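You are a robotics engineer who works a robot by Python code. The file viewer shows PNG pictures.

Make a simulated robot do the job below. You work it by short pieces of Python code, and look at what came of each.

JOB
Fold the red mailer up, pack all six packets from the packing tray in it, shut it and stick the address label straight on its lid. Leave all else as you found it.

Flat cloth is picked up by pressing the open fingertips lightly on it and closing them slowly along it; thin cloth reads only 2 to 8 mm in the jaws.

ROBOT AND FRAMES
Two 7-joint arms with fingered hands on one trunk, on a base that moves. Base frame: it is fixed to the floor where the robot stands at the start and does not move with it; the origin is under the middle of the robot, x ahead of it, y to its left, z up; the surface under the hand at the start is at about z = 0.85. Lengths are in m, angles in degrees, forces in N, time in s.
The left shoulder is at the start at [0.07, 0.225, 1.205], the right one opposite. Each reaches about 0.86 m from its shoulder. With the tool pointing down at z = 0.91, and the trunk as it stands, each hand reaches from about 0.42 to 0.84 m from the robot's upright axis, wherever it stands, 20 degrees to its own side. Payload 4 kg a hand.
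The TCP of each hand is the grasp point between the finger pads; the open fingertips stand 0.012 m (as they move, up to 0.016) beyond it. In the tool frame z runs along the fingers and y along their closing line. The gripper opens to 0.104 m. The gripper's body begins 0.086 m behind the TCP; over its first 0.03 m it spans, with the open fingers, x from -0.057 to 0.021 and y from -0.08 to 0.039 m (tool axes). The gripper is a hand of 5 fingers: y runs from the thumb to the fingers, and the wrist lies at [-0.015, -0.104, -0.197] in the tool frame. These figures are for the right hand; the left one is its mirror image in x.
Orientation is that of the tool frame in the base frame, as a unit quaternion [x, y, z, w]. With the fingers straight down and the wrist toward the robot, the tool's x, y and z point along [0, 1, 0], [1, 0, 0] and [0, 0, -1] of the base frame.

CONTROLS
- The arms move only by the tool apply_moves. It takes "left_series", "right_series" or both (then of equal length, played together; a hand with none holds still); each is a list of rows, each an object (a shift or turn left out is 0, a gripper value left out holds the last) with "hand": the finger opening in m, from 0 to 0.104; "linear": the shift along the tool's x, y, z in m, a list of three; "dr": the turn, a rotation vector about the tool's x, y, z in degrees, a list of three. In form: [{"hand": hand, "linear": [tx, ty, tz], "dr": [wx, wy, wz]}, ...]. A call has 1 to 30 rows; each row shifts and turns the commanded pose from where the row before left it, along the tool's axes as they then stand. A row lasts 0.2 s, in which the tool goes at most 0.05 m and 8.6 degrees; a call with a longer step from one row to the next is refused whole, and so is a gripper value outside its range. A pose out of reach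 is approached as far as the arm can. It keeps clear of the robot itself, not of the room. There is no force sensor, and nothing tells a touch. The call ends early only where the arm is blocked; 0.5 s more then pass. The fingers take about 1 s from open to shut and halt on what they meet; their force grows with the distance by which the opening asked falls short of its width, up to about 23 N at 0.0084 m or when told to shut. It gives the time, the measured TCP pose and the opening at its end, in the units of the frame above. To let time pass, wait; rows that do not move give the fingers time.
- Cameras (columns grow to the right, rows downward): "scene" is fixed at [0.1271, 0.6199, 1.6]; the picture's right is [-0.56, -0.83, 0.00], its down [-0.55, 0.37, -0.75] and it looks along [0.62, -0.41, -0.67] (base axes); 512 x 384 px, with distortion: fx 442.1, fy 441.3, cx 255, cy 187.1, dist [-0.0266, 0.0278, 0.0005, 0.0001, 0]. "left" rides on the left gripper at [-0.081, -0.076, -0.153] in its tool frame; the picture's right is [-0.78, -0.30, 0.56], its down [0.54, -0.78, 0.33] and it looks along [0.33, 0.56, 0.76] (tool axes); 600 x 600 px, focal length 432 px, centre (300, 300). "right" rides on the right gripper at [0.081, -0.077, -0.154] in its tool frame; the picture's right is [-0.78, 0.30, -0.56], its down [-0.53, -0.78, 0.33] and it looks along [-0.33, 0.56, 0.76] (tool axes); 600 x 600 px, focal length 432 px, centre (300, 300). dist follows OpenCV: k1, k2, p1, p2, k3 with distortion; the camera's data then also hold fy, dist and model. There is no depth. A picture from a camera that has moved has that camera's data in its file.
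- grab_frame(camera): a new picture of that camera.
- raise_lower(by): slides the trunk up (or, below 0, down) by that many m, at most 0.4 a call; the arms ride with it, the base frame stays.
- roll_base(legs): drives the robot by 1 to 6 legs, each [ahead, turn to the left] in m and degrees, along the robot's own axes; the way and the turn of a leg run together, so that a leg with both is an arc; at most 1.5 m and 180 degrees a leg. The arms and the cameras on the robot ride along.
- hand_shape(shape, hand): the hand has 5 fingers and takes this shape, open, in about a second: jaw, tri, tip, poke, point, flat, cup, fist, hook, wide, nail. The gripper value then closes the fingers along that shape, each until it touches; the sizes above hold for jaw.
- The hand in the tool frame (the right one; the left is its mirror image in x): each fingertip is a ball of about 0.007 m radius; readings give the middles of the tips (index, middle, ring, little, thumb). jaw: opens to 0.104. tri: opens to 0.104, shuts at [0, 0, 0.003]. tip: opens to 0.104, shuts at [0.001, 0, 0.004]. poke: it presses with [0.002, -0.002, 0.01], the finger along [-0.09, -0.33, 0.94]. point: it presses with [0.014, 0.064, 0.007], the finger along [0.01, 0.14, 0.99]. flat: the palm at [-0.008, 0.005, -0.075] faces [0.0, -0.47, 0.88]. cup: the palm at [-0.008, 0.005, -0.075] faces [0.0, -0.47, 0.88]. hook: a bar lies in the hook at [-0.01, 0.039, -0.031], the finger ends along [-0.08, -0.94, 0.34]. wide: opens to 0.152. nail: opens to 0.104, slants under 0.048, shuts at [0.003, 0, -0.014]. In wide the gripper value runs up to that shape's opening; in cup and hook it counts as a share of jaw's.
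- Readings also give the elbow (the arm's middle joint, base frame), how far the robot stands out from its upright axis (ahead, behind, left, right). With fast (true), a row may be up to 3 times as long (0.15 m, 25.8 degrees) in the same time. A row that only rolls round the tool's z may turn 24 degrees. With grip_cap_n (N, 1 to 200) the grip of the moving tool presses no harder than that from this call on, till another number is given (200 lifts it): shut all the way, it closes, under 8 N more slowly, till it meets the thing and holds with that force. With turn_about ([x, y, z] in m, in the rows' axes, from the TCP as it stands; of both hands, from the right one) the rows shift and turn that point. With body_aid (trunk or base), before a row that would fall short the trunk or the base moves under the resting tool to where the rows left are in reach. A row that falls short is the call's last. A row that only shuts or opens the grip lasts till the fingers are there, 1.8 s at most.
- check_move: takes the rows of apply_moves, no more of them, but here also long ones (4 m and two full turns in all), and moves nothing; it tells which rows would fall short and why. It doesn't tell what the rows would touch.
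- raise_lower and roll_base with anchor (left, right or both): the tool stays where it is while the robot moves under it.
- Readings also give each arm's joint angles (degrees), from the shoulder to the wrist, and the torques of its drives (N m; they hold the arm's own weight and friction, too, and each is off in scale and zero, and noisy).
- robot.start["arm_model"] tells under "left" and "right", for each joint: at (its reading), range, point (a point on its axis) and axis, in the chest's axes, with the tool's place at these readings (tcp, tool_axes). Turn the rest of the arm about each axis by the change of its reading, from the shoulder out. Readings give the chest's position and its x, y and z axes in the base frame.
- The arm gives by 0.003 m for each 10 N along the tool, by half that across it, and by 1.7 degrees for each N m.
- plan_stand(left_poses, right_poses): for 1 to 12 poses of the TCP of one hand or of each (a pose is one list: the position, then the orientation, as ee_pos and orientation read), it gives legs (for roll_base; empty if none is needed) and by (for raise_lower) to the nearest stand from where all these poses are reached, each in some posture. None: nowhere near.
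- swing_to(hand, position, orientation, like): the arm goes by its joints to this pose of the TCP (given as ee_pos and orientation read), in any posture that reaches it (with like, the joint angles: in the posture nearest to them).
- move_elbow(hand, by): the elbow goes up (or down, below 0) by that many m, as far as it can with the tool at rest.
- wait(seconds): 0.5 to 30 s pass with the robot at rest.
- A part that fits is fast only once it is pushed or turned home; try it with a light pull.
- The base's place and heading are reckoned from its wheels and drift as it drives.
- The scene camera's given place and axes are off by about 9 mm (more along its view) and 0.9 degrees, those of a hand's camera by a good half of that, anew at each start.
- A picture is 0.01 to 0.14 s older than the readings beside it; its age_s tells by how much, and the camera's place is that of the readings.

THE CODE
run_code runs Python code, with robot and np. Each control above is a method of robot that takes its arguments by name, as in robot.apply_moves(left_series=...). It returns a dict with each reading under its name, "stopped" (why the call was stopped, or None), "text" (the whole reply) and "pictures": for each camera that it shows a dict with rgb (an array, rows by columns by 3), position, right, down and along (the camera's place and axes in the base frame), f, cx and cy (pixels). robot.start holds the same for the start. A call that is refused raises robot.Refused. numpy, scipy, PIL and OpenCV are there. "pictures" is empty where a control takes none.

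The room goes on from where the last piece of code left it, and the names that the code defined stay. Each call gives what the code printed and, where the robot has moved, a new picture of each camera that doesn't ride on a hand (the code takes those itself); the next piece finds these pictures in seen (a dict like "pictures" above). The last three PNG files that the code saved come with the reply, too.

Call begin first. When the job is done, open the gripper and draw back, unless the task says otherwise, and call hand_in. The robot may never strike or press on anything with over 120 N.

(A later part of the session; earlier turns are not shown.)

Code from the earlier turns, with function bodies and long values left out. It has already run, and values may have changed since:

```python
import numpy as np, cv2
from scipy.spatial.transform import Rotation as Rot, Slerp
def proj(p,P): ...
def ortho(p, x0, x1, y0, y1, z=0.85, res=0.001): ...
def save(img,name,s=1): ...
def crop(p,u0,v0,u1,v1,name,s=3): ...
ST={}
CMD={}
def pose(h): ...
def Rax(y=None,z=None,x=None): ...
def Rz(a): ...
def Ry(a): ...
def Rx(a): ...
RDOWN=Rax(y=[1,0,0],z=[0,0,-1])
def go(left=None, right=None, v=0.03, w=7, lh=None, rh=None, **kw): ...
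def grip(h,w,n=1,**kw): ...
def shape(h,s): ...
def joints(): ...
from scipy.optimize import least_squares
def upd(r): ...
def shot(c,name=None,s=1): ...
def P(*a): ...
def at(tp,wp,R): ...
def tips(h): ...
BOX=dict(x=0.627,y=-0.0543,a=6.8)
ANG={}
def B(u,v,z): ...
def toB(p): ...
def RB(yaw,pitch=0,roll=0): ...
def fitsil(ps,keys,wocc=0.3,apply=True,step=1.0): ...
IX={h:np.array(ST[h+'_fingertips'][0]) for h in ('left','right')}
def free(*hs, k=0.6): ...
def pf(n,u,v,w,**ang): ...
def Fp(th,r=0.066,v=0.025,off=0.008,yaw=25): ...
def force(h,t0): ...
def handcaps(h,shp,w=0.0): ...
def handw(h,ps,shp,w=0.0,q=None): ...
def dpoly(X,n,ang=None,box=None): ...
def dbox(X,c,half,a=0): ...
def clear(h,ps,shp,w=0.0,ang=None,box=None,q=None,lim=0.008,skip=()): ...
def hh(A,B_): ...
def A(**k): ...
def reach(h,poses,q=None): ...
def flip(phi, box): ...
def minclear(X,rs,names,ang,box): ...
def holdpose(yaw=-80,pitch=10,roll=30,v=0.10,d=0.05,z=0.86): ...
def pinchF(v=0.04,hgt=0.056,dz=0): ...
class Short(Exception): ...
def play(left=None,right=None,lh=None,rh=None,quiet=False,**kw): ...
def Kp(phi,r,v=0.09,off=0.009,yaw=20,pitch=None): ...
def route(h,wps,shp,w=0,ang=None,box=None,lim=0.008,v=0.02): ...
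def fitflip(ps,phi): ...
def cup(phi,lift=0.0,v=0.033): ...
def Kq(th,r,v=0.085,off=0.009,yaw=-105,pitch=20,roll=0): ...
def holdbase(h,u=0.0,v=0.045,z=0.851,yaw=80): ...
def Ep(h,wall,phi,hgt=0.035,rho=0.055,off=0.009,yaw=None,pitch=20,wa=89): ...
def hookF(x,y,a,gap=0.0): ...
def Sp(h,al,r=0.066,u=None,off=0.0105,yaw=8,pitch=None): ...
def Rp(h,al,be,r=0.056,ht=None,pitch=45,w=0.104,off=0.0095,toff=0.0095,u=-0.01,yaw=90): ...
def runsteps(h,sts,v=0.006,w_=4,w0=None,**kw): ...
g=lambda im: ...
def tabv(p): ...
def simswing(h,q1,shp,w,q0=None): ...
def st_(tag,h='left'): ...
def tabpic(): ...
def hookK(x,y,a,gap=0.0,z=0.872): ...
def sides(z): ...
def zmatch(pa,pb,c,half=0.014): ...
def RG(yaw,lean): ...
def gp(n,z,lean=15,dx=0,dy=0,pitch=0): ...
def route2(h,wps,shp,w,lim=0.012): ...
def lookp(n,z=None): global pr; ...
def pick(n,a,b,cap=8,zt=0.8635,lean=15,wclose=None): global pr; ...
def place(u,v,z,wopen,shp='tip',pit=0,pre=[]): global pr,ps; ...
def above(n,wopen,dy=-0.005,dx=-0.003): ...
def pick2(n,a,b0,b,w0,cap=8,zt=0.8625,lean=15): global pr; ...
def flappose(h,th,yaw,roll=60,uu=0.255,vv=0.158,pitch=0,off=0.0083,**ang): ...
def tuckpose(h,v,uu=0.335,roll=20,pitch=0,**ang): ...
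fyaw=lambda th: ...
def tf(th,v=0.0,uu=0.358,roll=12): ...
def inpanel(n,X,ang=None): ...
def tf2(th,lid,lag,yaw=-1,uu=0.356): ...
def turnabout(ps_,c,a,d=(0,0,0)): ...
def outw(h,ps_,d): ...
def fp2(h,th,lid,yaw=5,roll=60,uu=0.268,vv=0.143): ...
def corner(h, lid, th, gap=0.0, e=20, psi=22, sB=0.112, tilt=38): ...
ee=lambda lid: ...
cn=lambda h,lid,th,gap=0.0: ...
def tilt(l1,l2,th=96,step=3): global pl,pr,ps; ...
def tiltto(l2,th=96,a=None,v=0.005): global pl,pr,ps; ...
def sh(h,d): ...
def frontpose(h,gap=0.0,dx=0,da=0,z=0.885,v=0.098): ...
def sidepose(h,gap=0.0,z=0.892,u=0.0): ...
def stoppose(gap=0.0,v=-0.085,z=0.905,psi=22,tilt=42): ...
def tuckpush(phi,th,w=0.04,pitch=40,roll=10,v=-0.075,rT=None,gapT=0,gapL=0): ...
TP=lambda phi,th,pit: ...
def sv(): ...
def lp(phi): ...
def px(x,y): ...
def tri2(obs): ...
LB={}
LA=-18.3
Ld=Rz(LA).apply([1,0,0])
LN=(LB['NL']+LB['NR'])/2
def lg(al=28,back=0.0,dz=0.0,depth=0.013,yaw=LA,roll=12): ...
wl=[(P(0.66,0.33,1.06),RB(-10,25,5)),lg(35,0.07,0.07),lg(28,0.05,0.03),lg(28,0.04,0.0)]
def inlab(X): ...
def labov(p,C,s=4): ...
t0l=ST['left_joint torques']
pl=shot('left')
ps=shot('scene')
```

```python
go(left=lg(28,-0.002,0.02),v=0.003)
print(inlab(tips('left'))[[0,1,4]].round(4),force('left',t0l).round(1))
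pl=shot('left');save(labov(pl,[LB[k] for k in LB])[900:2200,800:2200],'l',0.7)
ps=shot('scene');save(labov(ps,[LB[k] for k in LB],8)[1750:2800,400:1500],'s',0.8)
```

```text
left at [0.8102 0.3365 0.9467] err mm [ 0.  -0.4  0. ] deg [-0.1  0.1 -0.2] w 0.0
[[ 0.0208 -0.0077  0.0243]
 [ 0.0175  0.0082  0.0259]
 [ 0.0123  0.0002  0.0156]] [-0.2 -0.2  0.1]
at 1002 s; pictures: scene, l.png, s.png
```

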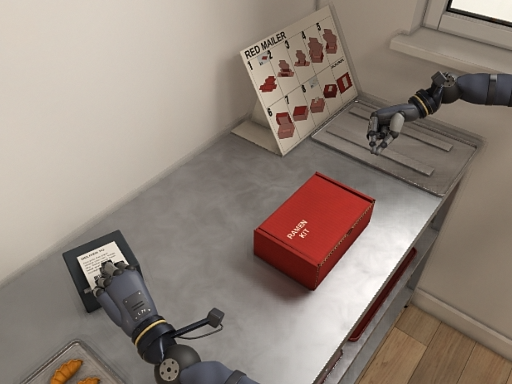

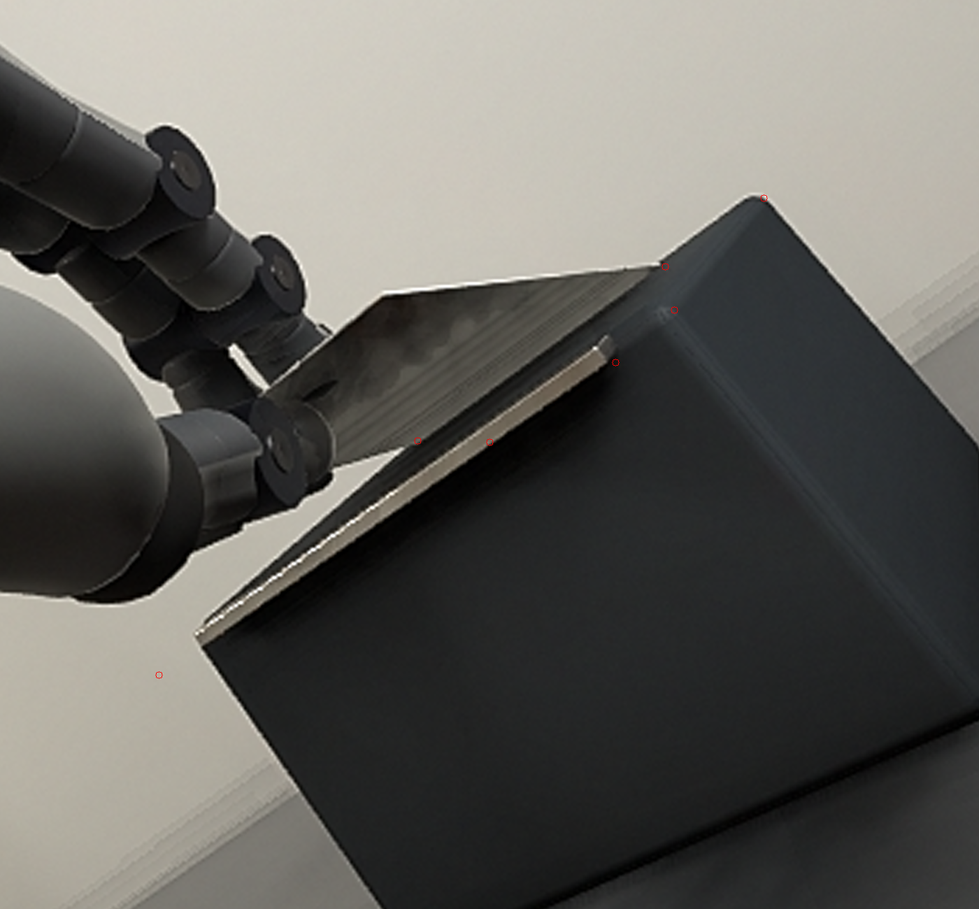

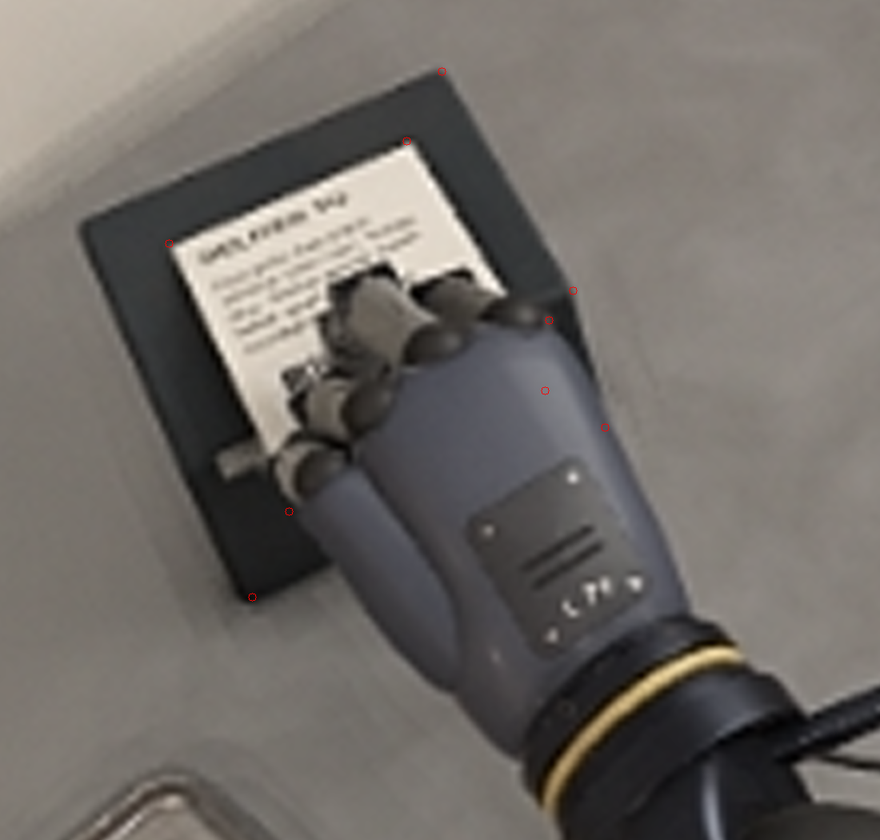

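```python
wl=[lg(24,-0.004,0.04),lg(19,-0.004,0.06),lg(15,0.0,0.085)]
route2('left',wl,'tri',0.0,lim=0.02)
go(left=wl,v=0.006,w=2)
print(np.round(ST['left_fingertips'],4)[[0,1,4]])
pl=shot('left','l',1.8)
ps=shot('scene');save(labov(ps,[LB[k] for k in LB],8)[1600:2800,300:1500],'s',0.7)
```

```text
0 [ 29.  15.   4.  58. -43.  25.  51.] e 0.0
1 [ 30.  14.   6.  58. -37.  28.  45.] e 0.0
2 [ 29.  15.   4.  60. -29.  29.  41.] e 0.0
left every row is in reach
left at [0.8092 0.336  1.0102] err mm [ 1.2 -1.5 -0.9] deg [-0.2  0.1 -0. ] w 0.0
[[-0.009   0.0061  0.0026]
 [ 0.0079  0.0061  0.003 ]
 [-0.0005 -0.0055  0.0013]]
at 1005 s; pictures: scene, l.png, s.png
```

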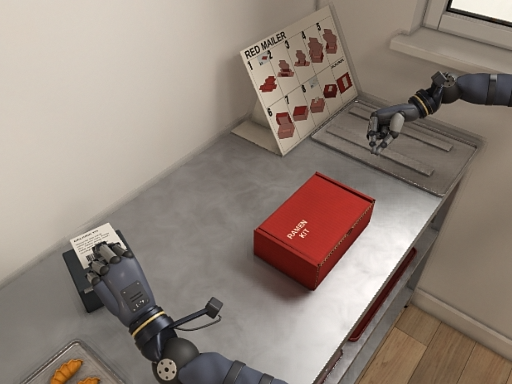

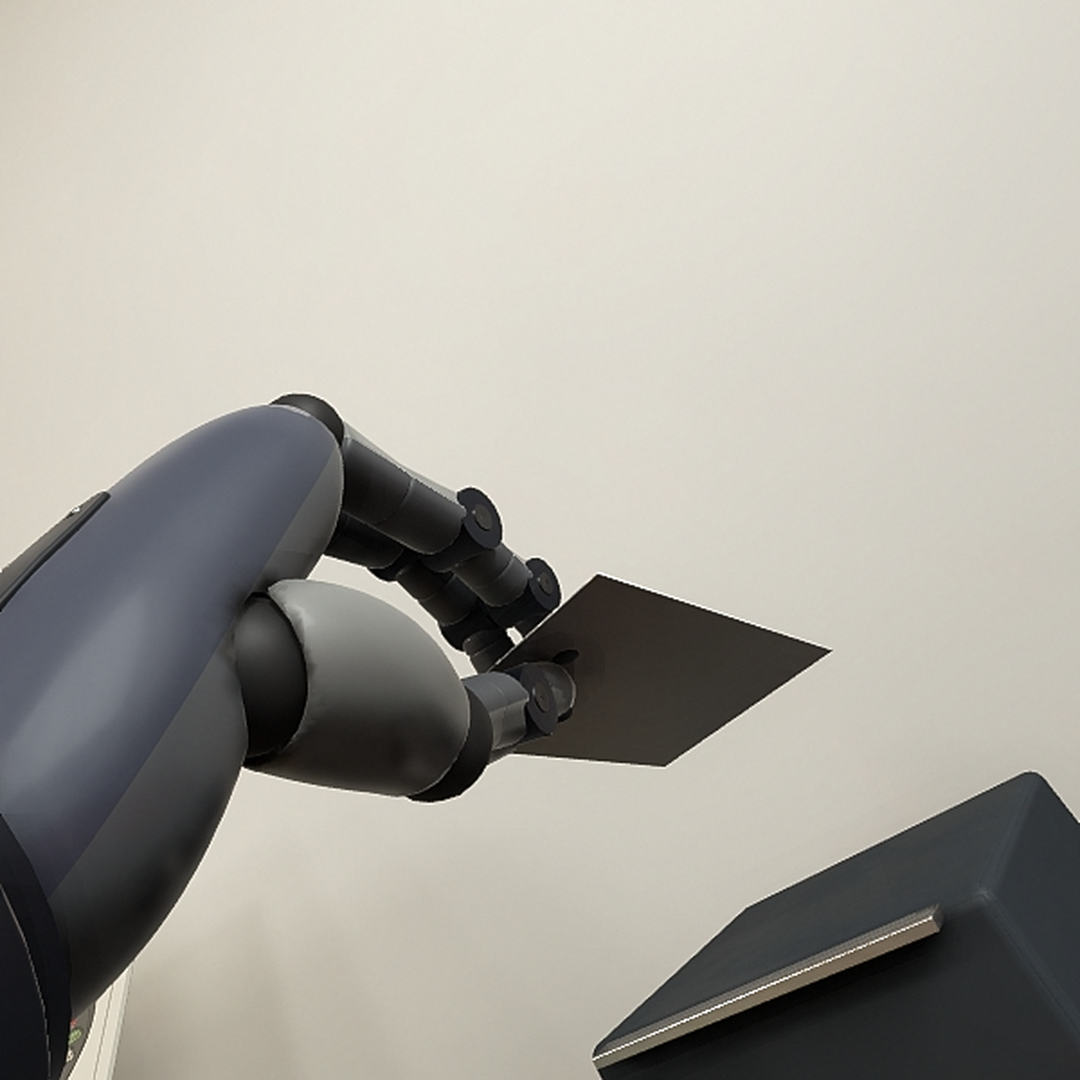

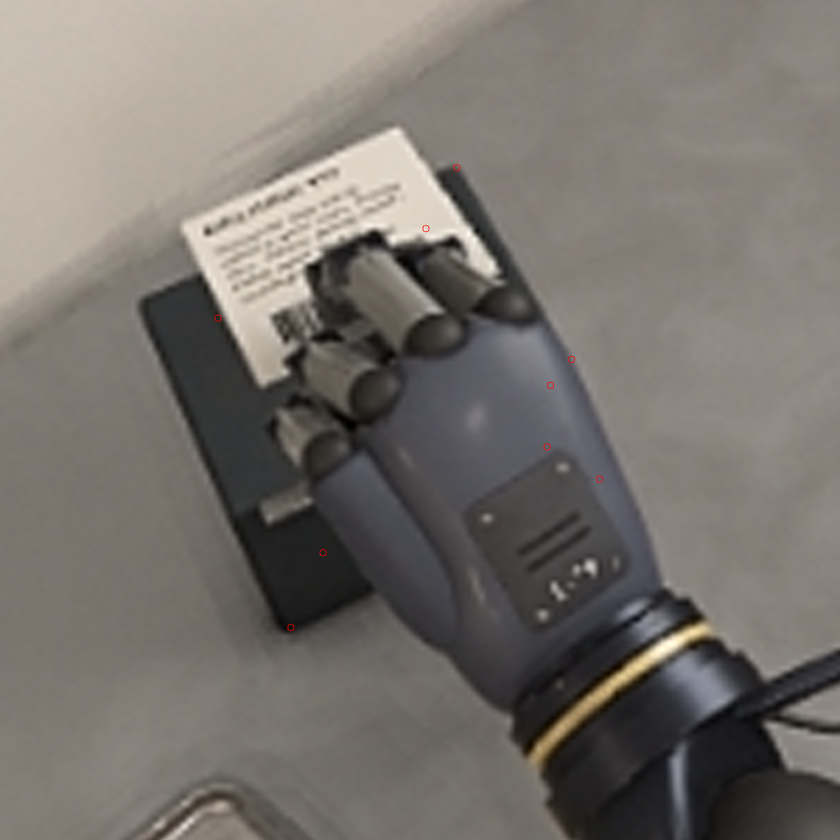

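```python
LW,LL=0.0757,0.1132
LC={'NL':P(0,LW/2,0),'NR':P(0,-LW/2,0),'FR':P(LL,-LW/2,0),'FL':P(LL,LW/2,0)}
def fitlab(obs,lines,x0,tips_=None):
    p,R=pose('left')
    def f(x):
        Rl=R*Rot.from_rotvec(x[3:]);t=p+R.apply(x[:3]);C={k:t+Rl.apply(v) for k,v in LC.items()};r=[]
        for pic,k,uv,w in obs: r+=list(w*(proj(pic,C[k])[0]-np.array(uv)))
        for pic,k1,k2,uv in lines:
            a,b=proj(pic,C[k1])[0],proj(pic,C[k2])[0];d=(b-a)/np.linalg.norm(b-a);e=np.array(uv)-a;r.append(d[0]*e[1]-d[1]*e[0])
        return np.array(r)
    o=least_squares(f,x0,x_scale=[.001]*3+[.01]*3);print('res',o.fun.round(1));return o.x
sp_=lambda x,y:((300+(x+0.5)/0.7)/8-0.5,(1600+(y+0.5)/0.7)/8-0.5)
x0=np.r_[0,0,-0.012,Rax(x=[0.2,0,1],z=[0,1,0]).as_rotvec()]
xa=fitlab([(pl,'NR',px(598,575),1),(pl,'FR',px(831,651),1),(pl,'FL',px(666,766),1)],[(pl,'FL','NL',px(513,754)),(pl,'NR','NL',px(497,666))],x0)
xb=fitlab([(pl,'NR',px(598,575),1),(pl,'FR',px(831,651),1),(pl,'FL',px(666,766),1),(ps,'FL',sp_(181,227),1),(ps,'FR',sp_(399,126),1),(ps,'NL',sp_(260,387),1)],[(pl,'FL','NL',px(513,754)),(pl,'NR','NL',px(497,666))],x0)
p,R=pose('left')
for x in (xa,xb):
    Rl=R*Rot.from_rotvec(x[3:]);print(x[:3].round(4),Rl.as_euler('ZYX',degrees=True).round(1),Rot.from_rotvec(x[3:]).inv().apply(np.array(ST['left_fingertips'])[[0,1,4]]-x[:3]).round(4).tolist())
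```

```text
res [-0.2  0.   0.2 -0.2 -0.3  0.4 -0.4  0.3]
res [ 0.  -0.   1.6 -0.7 -1.1  0.3 -0.7 -0.5 -0.7  0.1 -0.5  0.1  0.6 -0.3]
[ 0.0055  0.0033 -0.0087] [-18.   16.6  -2.1] [[0.014, -0.012, 0.0028], [0.0109, 0.0046, 0.0033], [0.0113, -0.0035, -0.0086]]
[ 0.0038  0.0007 -0.0133] [-17.8  16.   -1.7] [[0.0181, -0.0095, 0.0054], [0.0151, 0.0071, 0.0058], [0.0153, -0.0011, -0.006]]
at 1005 s; pictures: none, as the robot has not moved
```

```python
XL=xb.copy()
ANG.update(K=90,lid=90.8,T=90,Dl=89,Dr=89)
pr=shot('right')
fitsil([ps,pr],['x','y','a'],wocc=0.5,apply=False)
print(BOX)
def labpose(h,pitch=16,du=0,dv=0,da=0):
    # hand pose that puts the middle of the label's far edge h above its place on the lid
    Rl=Rz(BOX['a']+da)*Ry(pitch);t=B(0.0586+du,-0.021+dv,0.931+h)-Rl.apply([LL,0,0])
    R=Rl*Rot.from_rotvec(XL[3:]).inv();return (t-R.apply(XL[:3]),R)
a_=labpose(0.07)
wl=[(CMD['left'][0]+P(-0.06,0,0.025),CMD['left'][1]),(P(0.66,0.2,1.04),Rz(-9)*a_[1]),(P(0.58,0.03,1.04),a_[1]),a_,labpose(0.015)]
route2('left',wl+[labpose(-0.002)],'tri',0.0,lim=0.012)
```

```text
fit {'x': 0.6135, 'y': -0.0486, 'a': -0.1089} 7973
{'x': 0.612, 'y': -0.0485, 'a': 0.1}
0 [ 17.  19.   4.  81. -30.  19.  48.] e 0.0
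1 [  0.  -3.   0. 107. -18.   5.  11.] e 0.0
2 [   7.    6.  -50.  107.   84.   57. -101.] e 0.0
3 [  16.   -5.  -62.   91.   83.   70. -100.] e 0.0
4 [ 15.  -5. -63.  82.  78.  72. -90.] e 0.0
  seg 5 [ 0.575 -0.071  0.956] thumb/F:5 thumb/T:9 thumb/lid:9
5 [ 14.  -5. -63.  78.  76.  72. -87.] e 0.0
left every row is in reach
at 1005 s; pictures: scene
```

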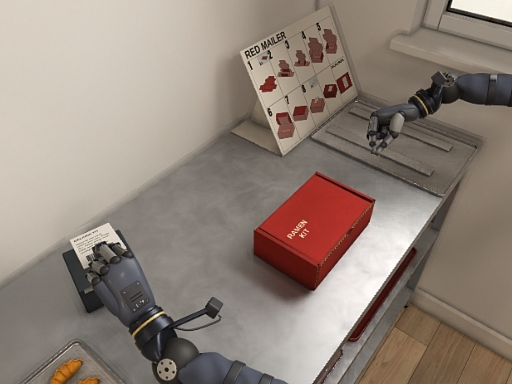

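```python
BOX.update(x=0.6128,y=-0.0485,a=0.0)
go(left=wl[:4],v=0.018,w=3);free('left')
go(left=labpose(0.015),v=0.008);joints()
def labC():
    p,R=pose('left');Rl=R*Rot.from_rotvec(XL[3:]);t=p+R.apply(XL[:3]);return {k:t+Rl.apply(v) for k,v in LC.items()}
pl=shot('left');pr=shot('right');ps=shot('scene')
save(labov(pl,labC().values(),2),'l',0.9);save(labov(pr,labC().values(),2),'r',0.8);save(labov(ps,labC().values(),6)[900:1900,1400:2500],'s',0.8)
```

```text
left at [ 0.5767 -0.071   1.0287] err mm [ 1.7 -0.3  0.8] deg [-0.2  0.2  0.2] w 0.0
left at [ 0.5759 -0.0701  0.9733] err mm [0.2 0.5 0.4] deg [-0.2  0.1  0.4] w 0.0
L [29.9, 0.0, -81.6, 81.1, 97.0, 88.7, -90.3] elb [0.2869 0.2046 0.9576]
R [43.3, 67.2, -55.5, 87.1, 128.3, -41.8, -5.6] elb [ 0.2305 -0.5229  1.1463]
at 1017 s; pictures: scene, l.png, r.png, s.png
```

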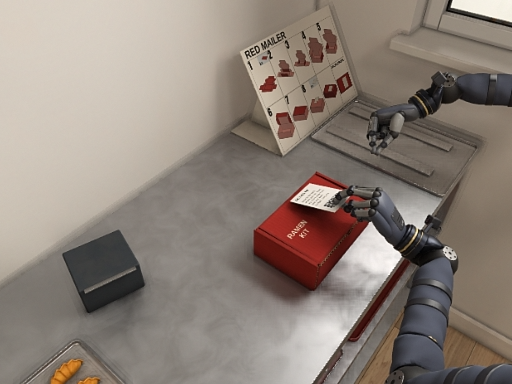

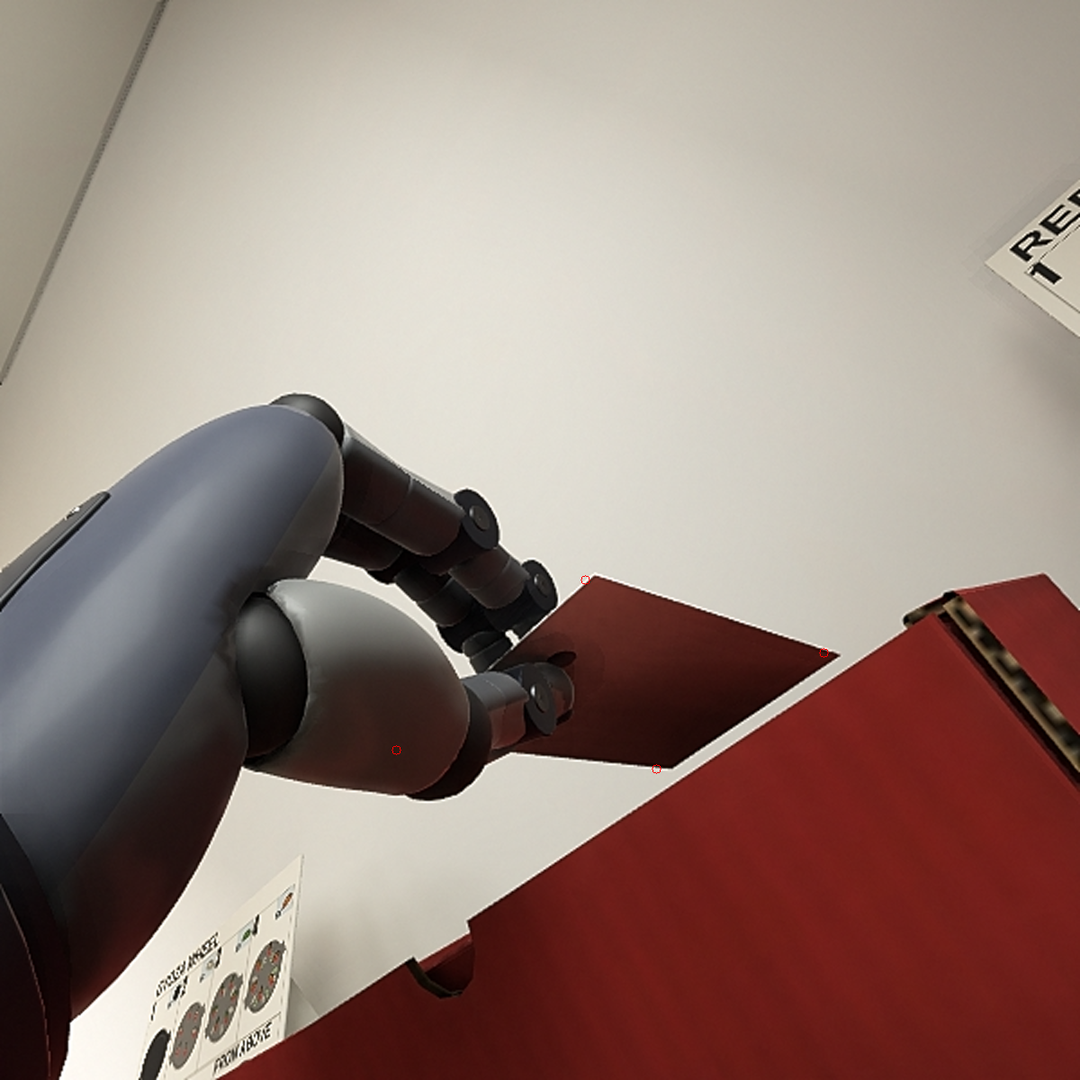

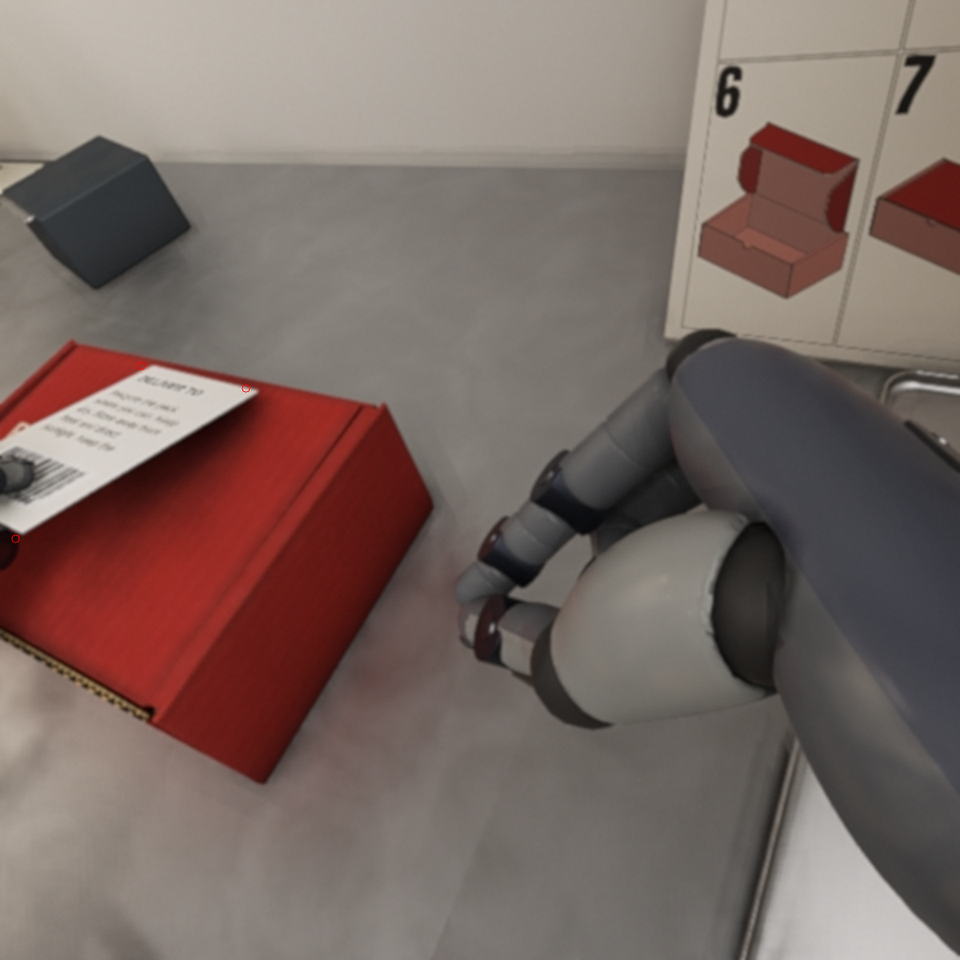

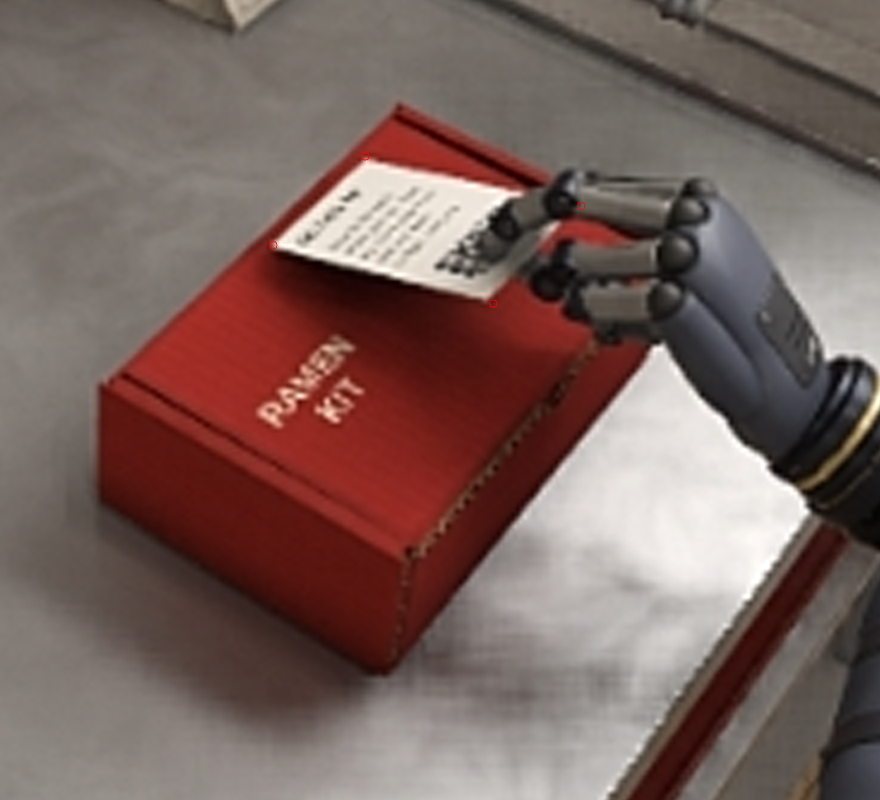

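```python
shape('right','point')
def press(u,v,h,yaw=75,roll=0,pitch=0): return at(IX['right'],B(u,v,0.931+0.007+h),RB(yaw,pitch,roll))
wr=[(P(0.62,-0.27,1.05),RB(40,0,25)),press(0.05,-0.021,0.07)]
route2('right',wr+[press(0.05,-0.021,0.005)],'point',0,lim=0.01)
print(hh(handw('right',press(0.05,-0.021,0.0),'point',0),handw('left',labpose(0),'tri',0)))
go(right=wr,v=0.025,w=6);free('right')
pr=shot('right');ps=shot('scene');pl=shot('left')
save(labov(pr,labC().values(),2),'r',1)
x0_,x1_,y0_,y1_=0.52,0.71,-0.185,0.085
save(np.vstack([ortho(pr,x0_,x1_,y0_,y1_,0.931,0.00025)]),'o')
```

```text
0 [ 58.  53. -43.  80. 102. -78. -14.] e 0.0
1 [ 69.  35. -62.  76.  93. -72. -41.] e 0.0
  seg 2 [ 0.66  -0.135  0.942] indextip/lid:6
2 [ 62.  34. -61.  74.  90. -68. -46.] e 0.0
right every row is in reach
thumbtip~indextip:56
right at [ 0.6599 -0.1323  1.0084] err mm [-0.2  2.5  1.3] deg [-0.3 -0.   0.2] w 0.0961
at 1022 s; pictures: scene, r.png, o.png
```

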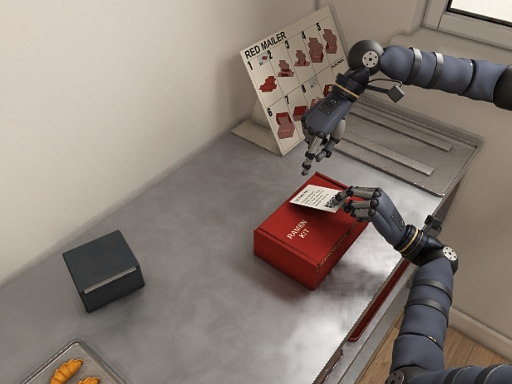

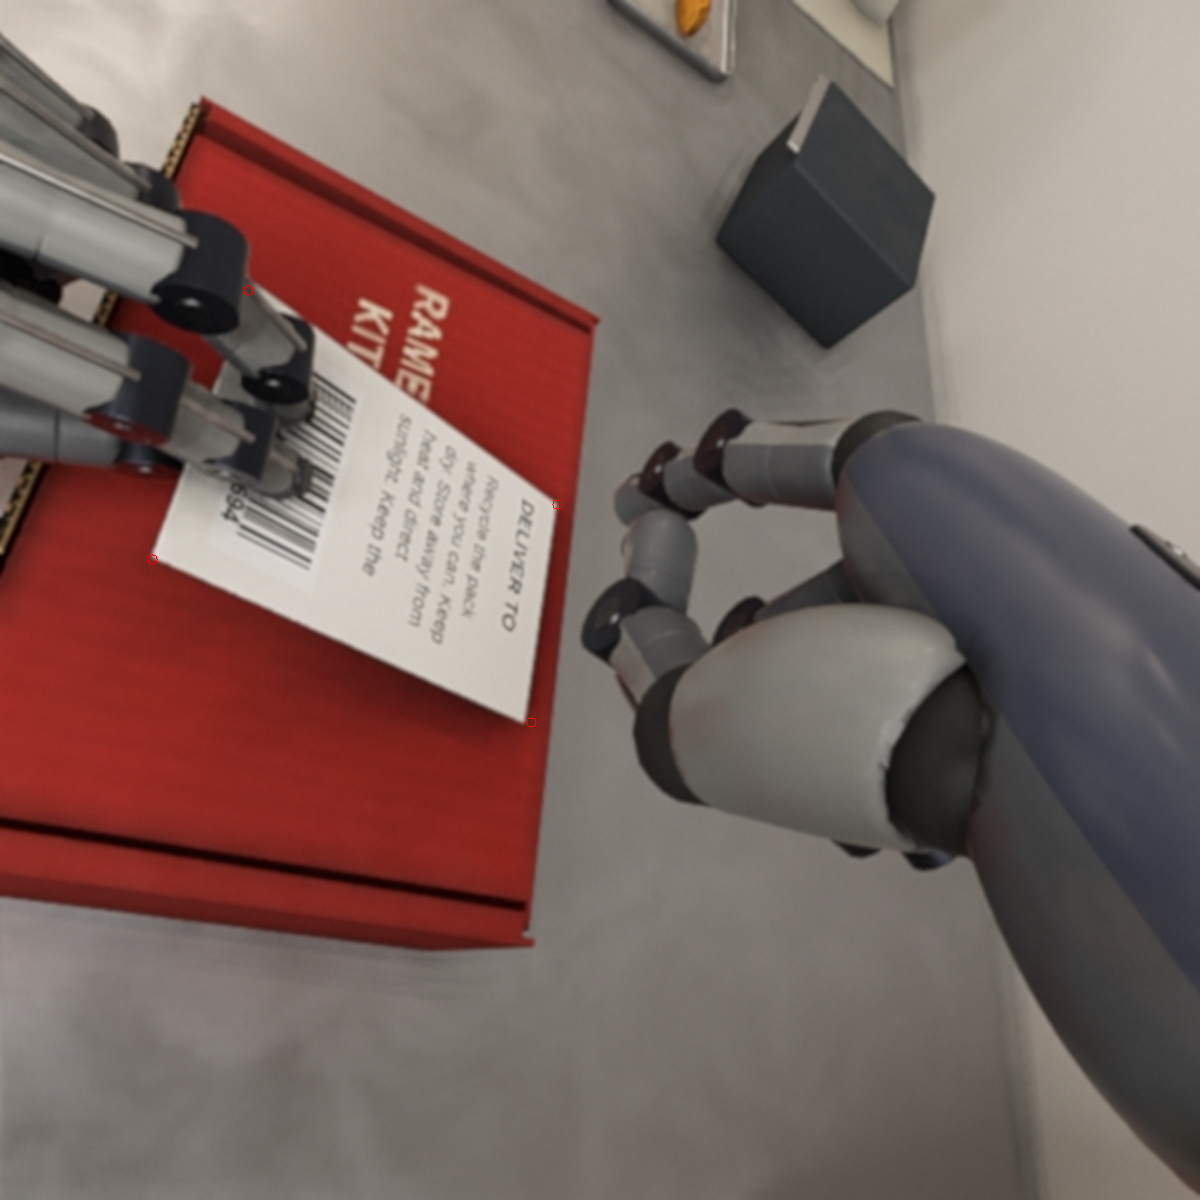

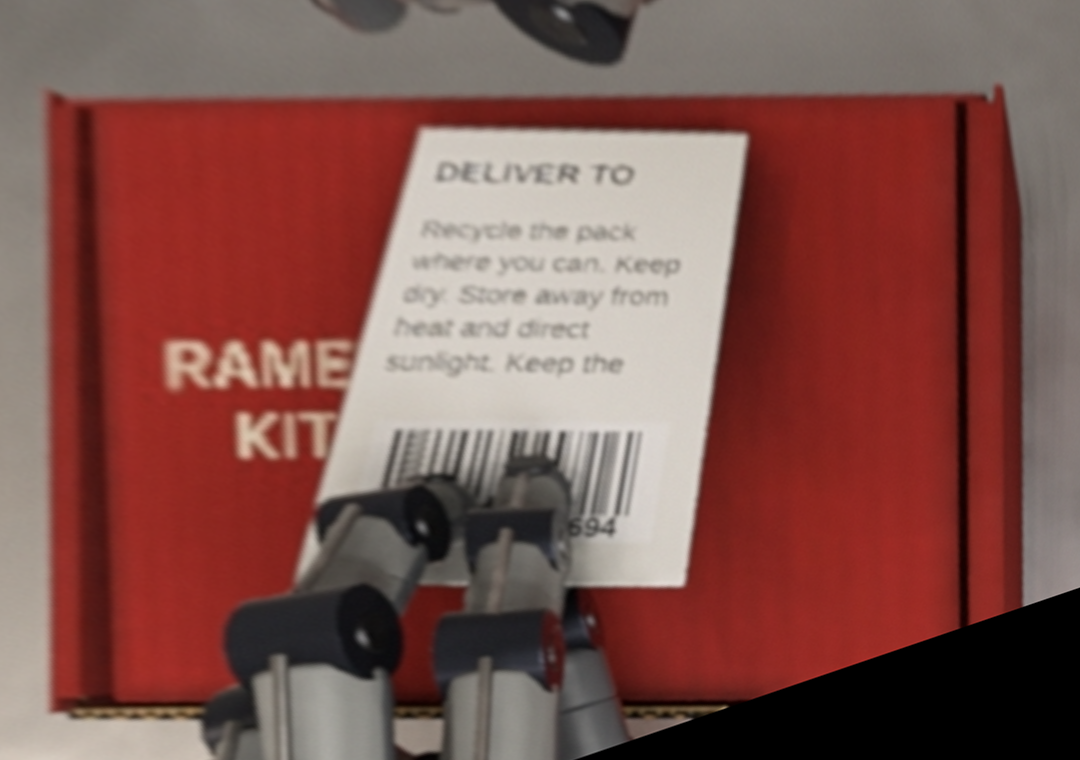

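```python
p2=lambda x,y:((x+0.5)/2-0.5,(y+0.5)/2-0.5)
xc=fitlab([(pl,'NR',px(595,575),0.5),(pl,'FR',px(839,655),0.5),(pl,'FL',px(671,768),0.5),(pr,'NR',p2(155,559),1),(pr,'FR',p2(524,722),1),(pr,'FL',p2(556,504),1)],[(pr,'FL','NL',p2(256,285)),(pr,'NR','NL',p2(216,388))],XL)
p,R=pose('left');print(xc[:3].round(4),(R*Rot.from_rotvec(xc[3:])).as_euler('ZYX',degrees=True).round(2))
XL=xc.copy();print({k:v.round(4) for k,v in labC().items()})
BOX.update(x=0.610,y=-0.047,a=0.3)
def labpose(h,pitch=16,du=0,dv=0,da=0):
    Rl=Rz(BOX['a']+da)*Ry(pitch);t=B(0.0566+du,-0.021+dv,0.931+h)-Rl.apply([LL,0,0])
    R=Rl*Rot.from_rotvec(XL[3:]).inv();return (t-R.apply(XL[:3]),R)
free('left',k=1.0)
go(left=labpose(0.004),v=0.004,w=1)
print({k:v.round(4) for k,v in labC().items()})
pr=shot('right');pl=shot('left')
save(labov(pr,labC().values(),2),'r',0.8)
save(ortho(pr,x0_,x1_,y0_,y1_,0.931,0.00025),'o')
```

```text
res [-2.6  0.3 -2.1  1.5 -3.4  0.5 -0.3  0.8  0.1  1.4  0.2  1.1  0.6 -1. ]
[ 0.0034  0.0029 -0.0132] [ 0.13 18.27  1.51]
{'NL': array([ 0.5636, -0.0313,  0.9804]), 'NR': array([ 0.5631, -0.107 ,  0.9785]), 'FR': array([ 0.6706, -0.1067,  0.943 ]), 'FL': array([ 0.6711, -0.0311,  0.9449])}
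left at [ 0.5706 -0.07    0.9614] err mm [ 0.1 -1.   1.1] deg [ 0.1 -0.2 -0. ] w 0.0
{'NL': array([ 0.5578, -0.0315,  0.9673]), 'NR': array([ 0.5581, -0.1072,  0.9672]), 'FR': array([ 0.6671, -0.1066,  0.9363]), 'FL': array([ 0.6667, -0.0309,  0.9364])}
at 1023 s; pictures: scene, r.png, o.png
```

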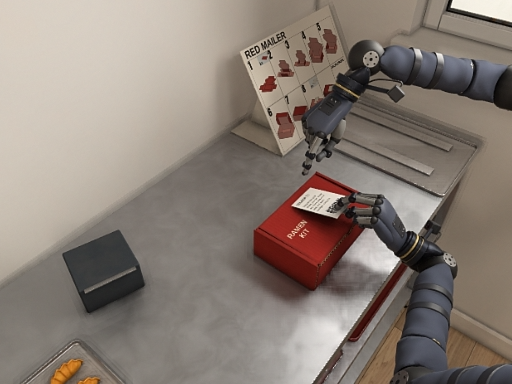

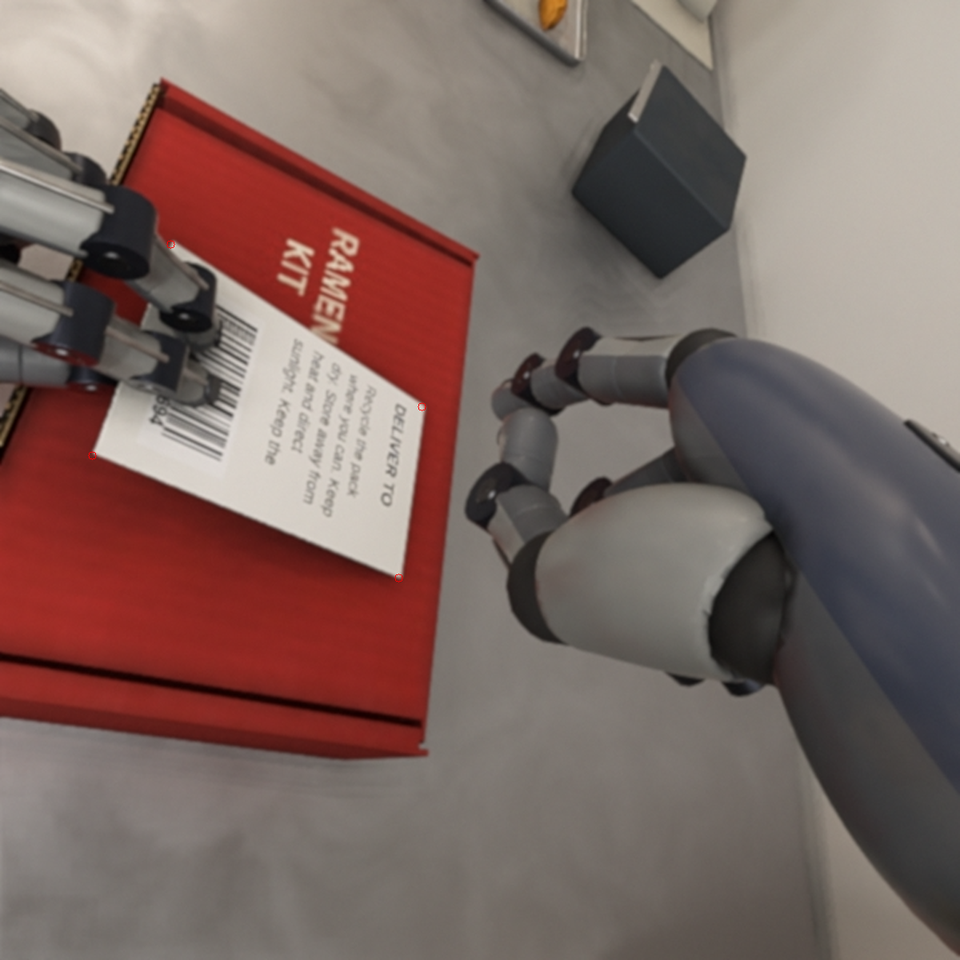

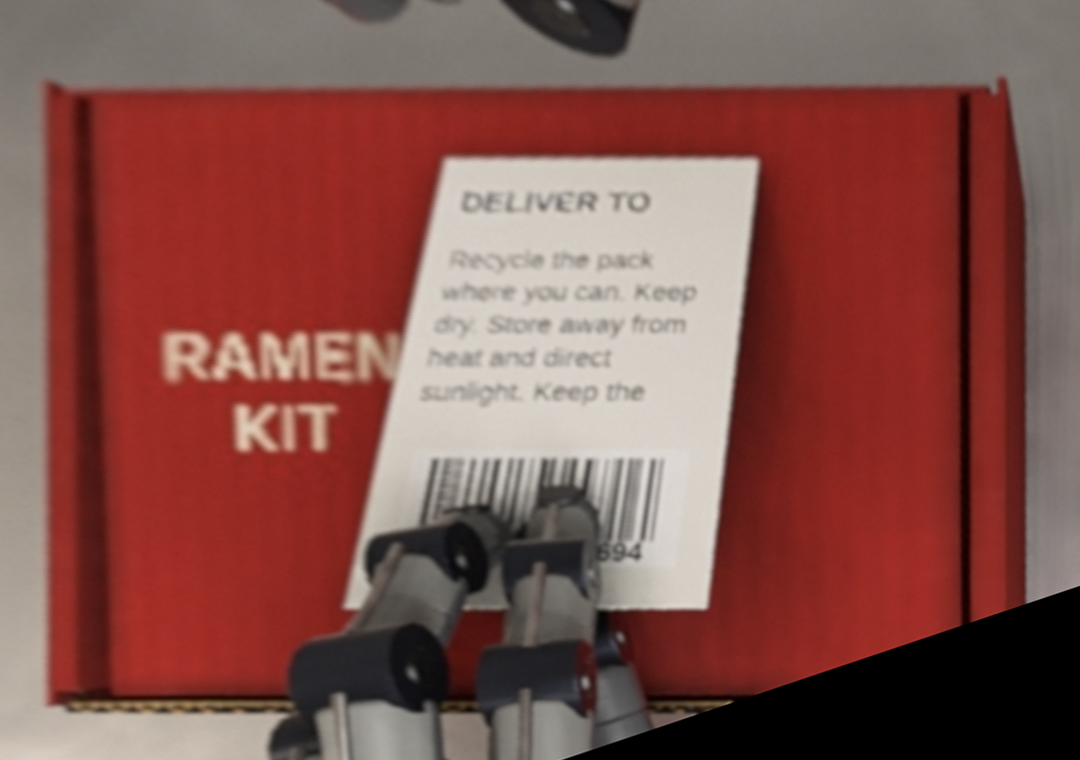

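```python
go(left=labpose(-0.0025,da=0.3),v=0.002,w=1)
print(clear('left',pose('left'),'tri',0.008,lim=0.012))
go(right=press(0.047,-0.021,0.015),v=0.012);free('right',k=1.0)
t0r=ST['right_joint torques']
for h_ in (0.005,0.001,-0.001):
    go(right=press(0.047,-0.021,h_),v=0.003);print(h_,force('right',t0r).round(1),toB(tips('right')[0]).round(4))
pr=shot('right');pl=shot('left');ps=shot('scene')
save(labov(pl,labC().values(),2),'l',0.7);save(labov(pr,labC().values(),2),'r',0.8)
save(ortho(pr,x0_,x1_,y0_,y1_,0.931,0.00025),'o')
```

```text
left at [ 0.5707 -0.0698  0.9532] err mm [ 0.2 -0.4 -0.6] deg [ 0.1 -0.2 -0.3] w 0.0
thumb/F:0 thumb/lid:2 thumb/T:2 thumbtip/lid:6
right at [ 0.6552 -0.1324  0.9526] err mm [0.4 0.6 0.5] deg [-0.1 -0.1 -0.3] w 0.0961
right at [ 0.6542 -0.1342  0.942 ] err mm [-0.6 -1.2 -0.1] deg [-0.1 -0.1 -0.3] w 0.0961
0.005 [-0.9 -0.9  0.9] [ 0.0469 -0.023   0.9415]
right at [ 0.6549 -0.1336  0.9388] err mm [ 0.1 -0.7  0.7] deg [ 0.3 -0.1  0.2] w 0.0
0.001 [ 2.2 -1.2  4.3] [ 0.0467 -0.021   0.9395]
right at [ 0.6551 -0.1332  0.9383] err mm [ 0.4 -0.2  2.2] deg [ 0.6 -0.1  0.1] w 0.0962
-0.001 [ 1.3 -1.4  6. ] [ 0.047  -0.0221  0.9402]
at 1028 s; pictures: scene, l.png, r.png, o.png
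```

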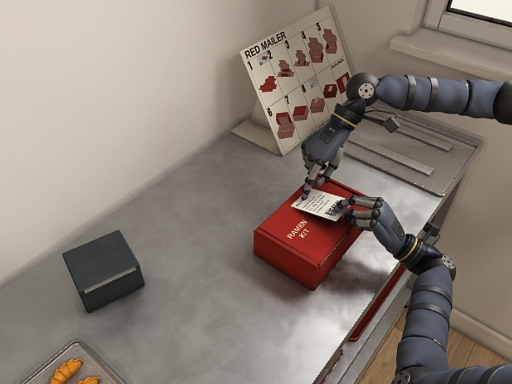

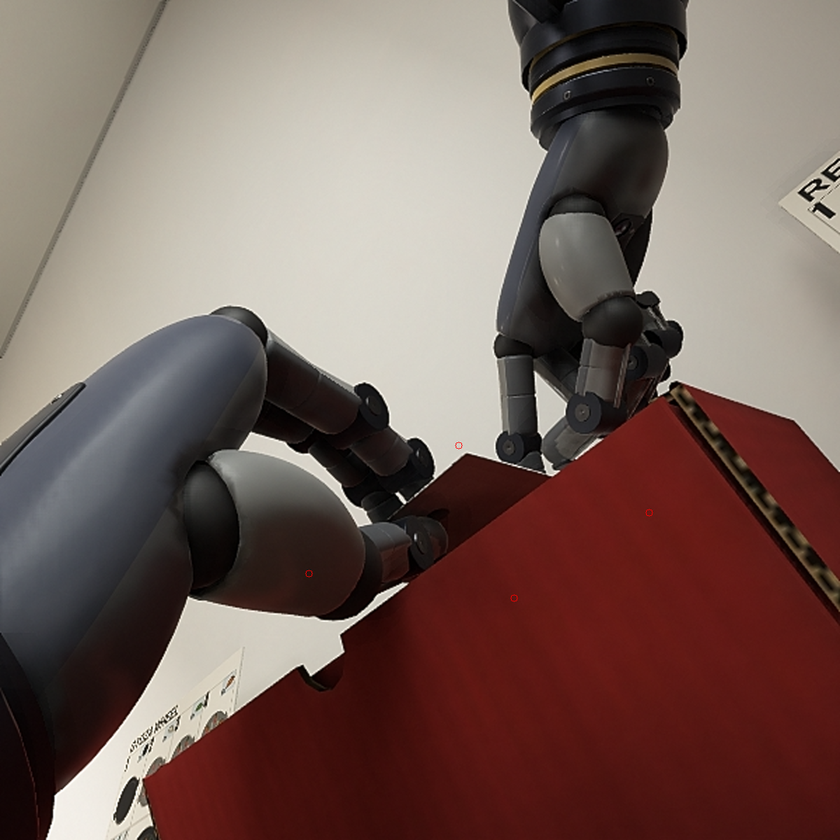

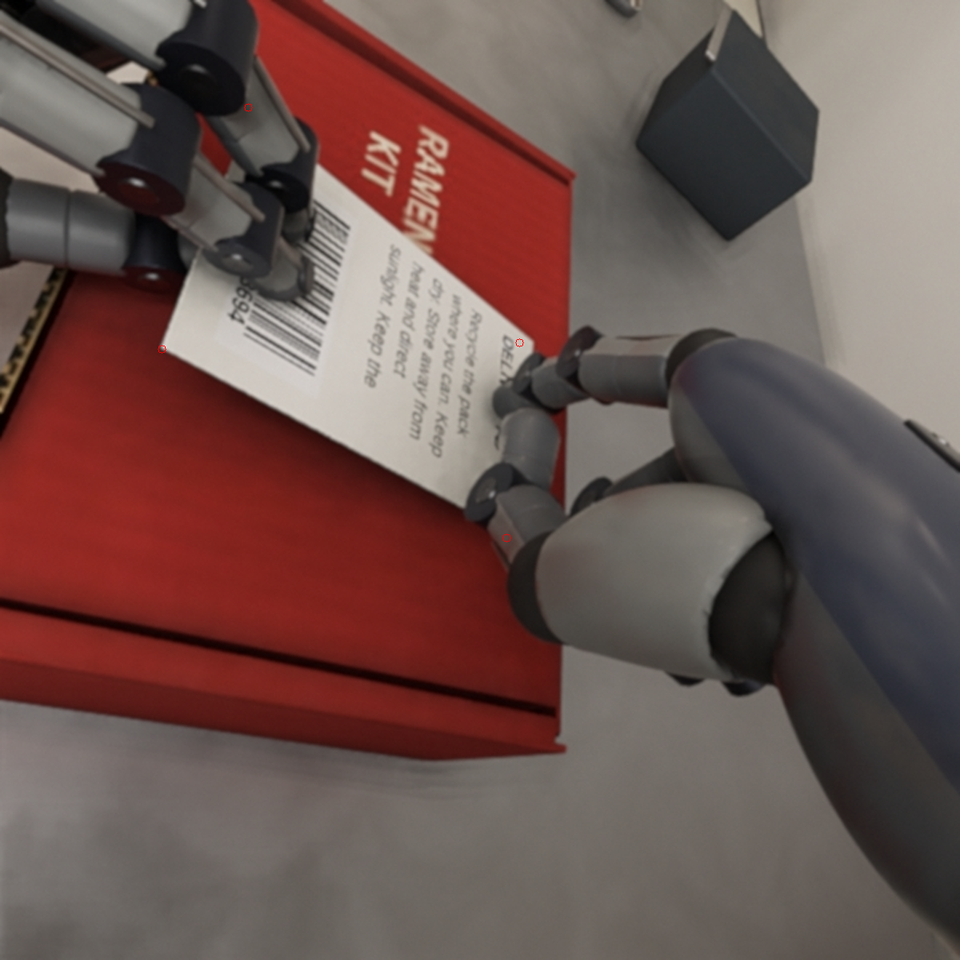

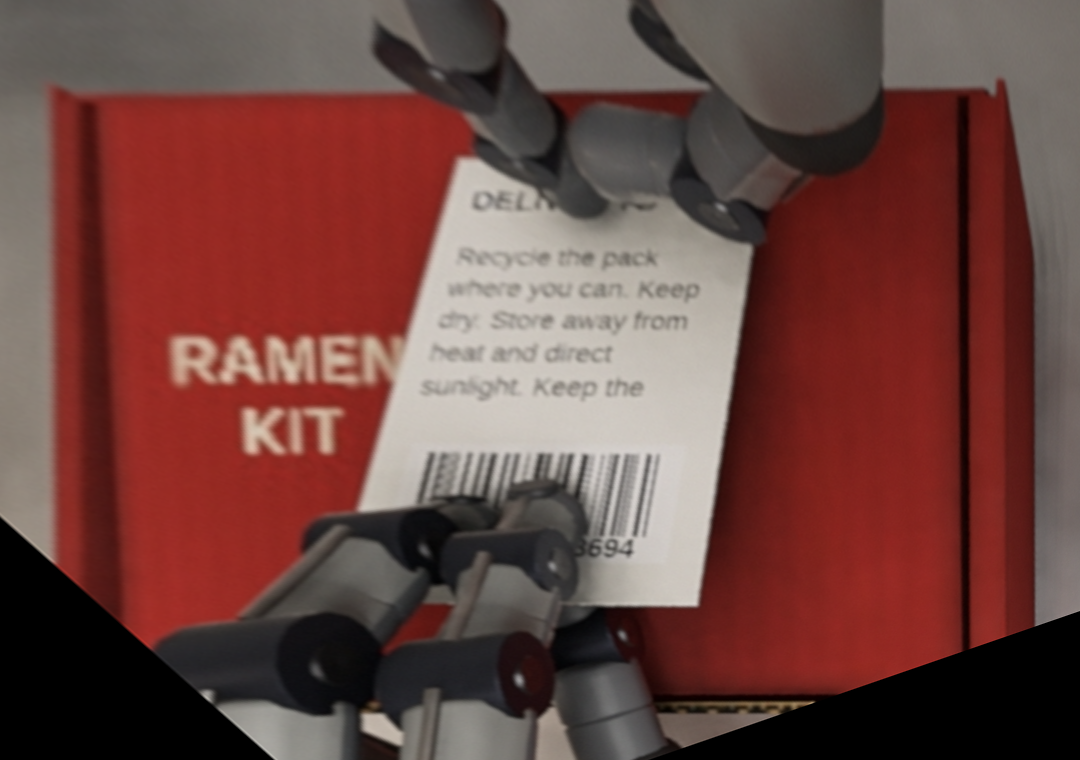

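```python
t0l=ST['left_joint torques']
p_,R_=CMD['left']
play(left=[(p_+P(0,0,0.001),R_),(p_+P(0,0,0.002),R_),(p_+P(0,0,0.0025),R_),(p_+P(0,0,0.0025),R_)],lh=0.008)
print(force('left',t0l).round(1),toB(tips('left'))[[0,1,4]].round(4).tolist())
pr=shot('right');im0=ortho(pr,x0_,x1_,y0_,y1_,0.931,0.0004)
p_,R_=CMD['left'];q_,S_=CMD['right']
n=14
play(left=[(p_+Rz(BOX['a']).apply([-0.028*t,0,0]),R_) for t in np.arange(1,n+1)/n],right=[(q_+P(0,0,-0.0015*t),S_) for t in np.arange(1,n+1)/n])
print(force('left',t0l).round(1),force('right',t0r).round(1),toB(tips('left'))[[0,1,4]].round(4).tolist(),toB(tips('right')[0]).round(4))
pr=shot('right');pl=shot('left')
save(np.hstack([im0,ortho(pr,x0_,x1_,y0_,y1_,0.931,0.0004)]),'o');save(pr['rgb'],'r',1.6)
```

```text
left at [ 0.5708 -0.0712  0.9571] err mm [ 0.3 -1.8  0.8] deg [ 0.1 -0.2 -0.3] w 0.0081
[-0.2 -0.8  1. ] [[-0.0325, -0.031, 0.9647], [-0.035, -0.0154, 0.9664], [-0.0391, -0.0233, 0.9445]]
left at [ 0.5435 -0.0712  0.9581] err mm [ 1.  -1.6  1.8] deg [ 0.2 -0.2 -0.2] w 0.0075
right at [ 0.6554 -0.1322  0.9363] err mm [0.6 0.8 1.7] deg [ 0.5 -0.3  0.2] w 0.096
[ 0.1 -0.4  1.1] [ 1.2 -0.7  4. ] [[-0.059, -0.0313, 0.9677], [-0.062, -0.0151, 0.9682], [-0.0663, -0.0231, 0.9455]] [ 0.0475 -0.0216  0.9368]
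at 1033 s; pictures: scene, o.png, r.png
```

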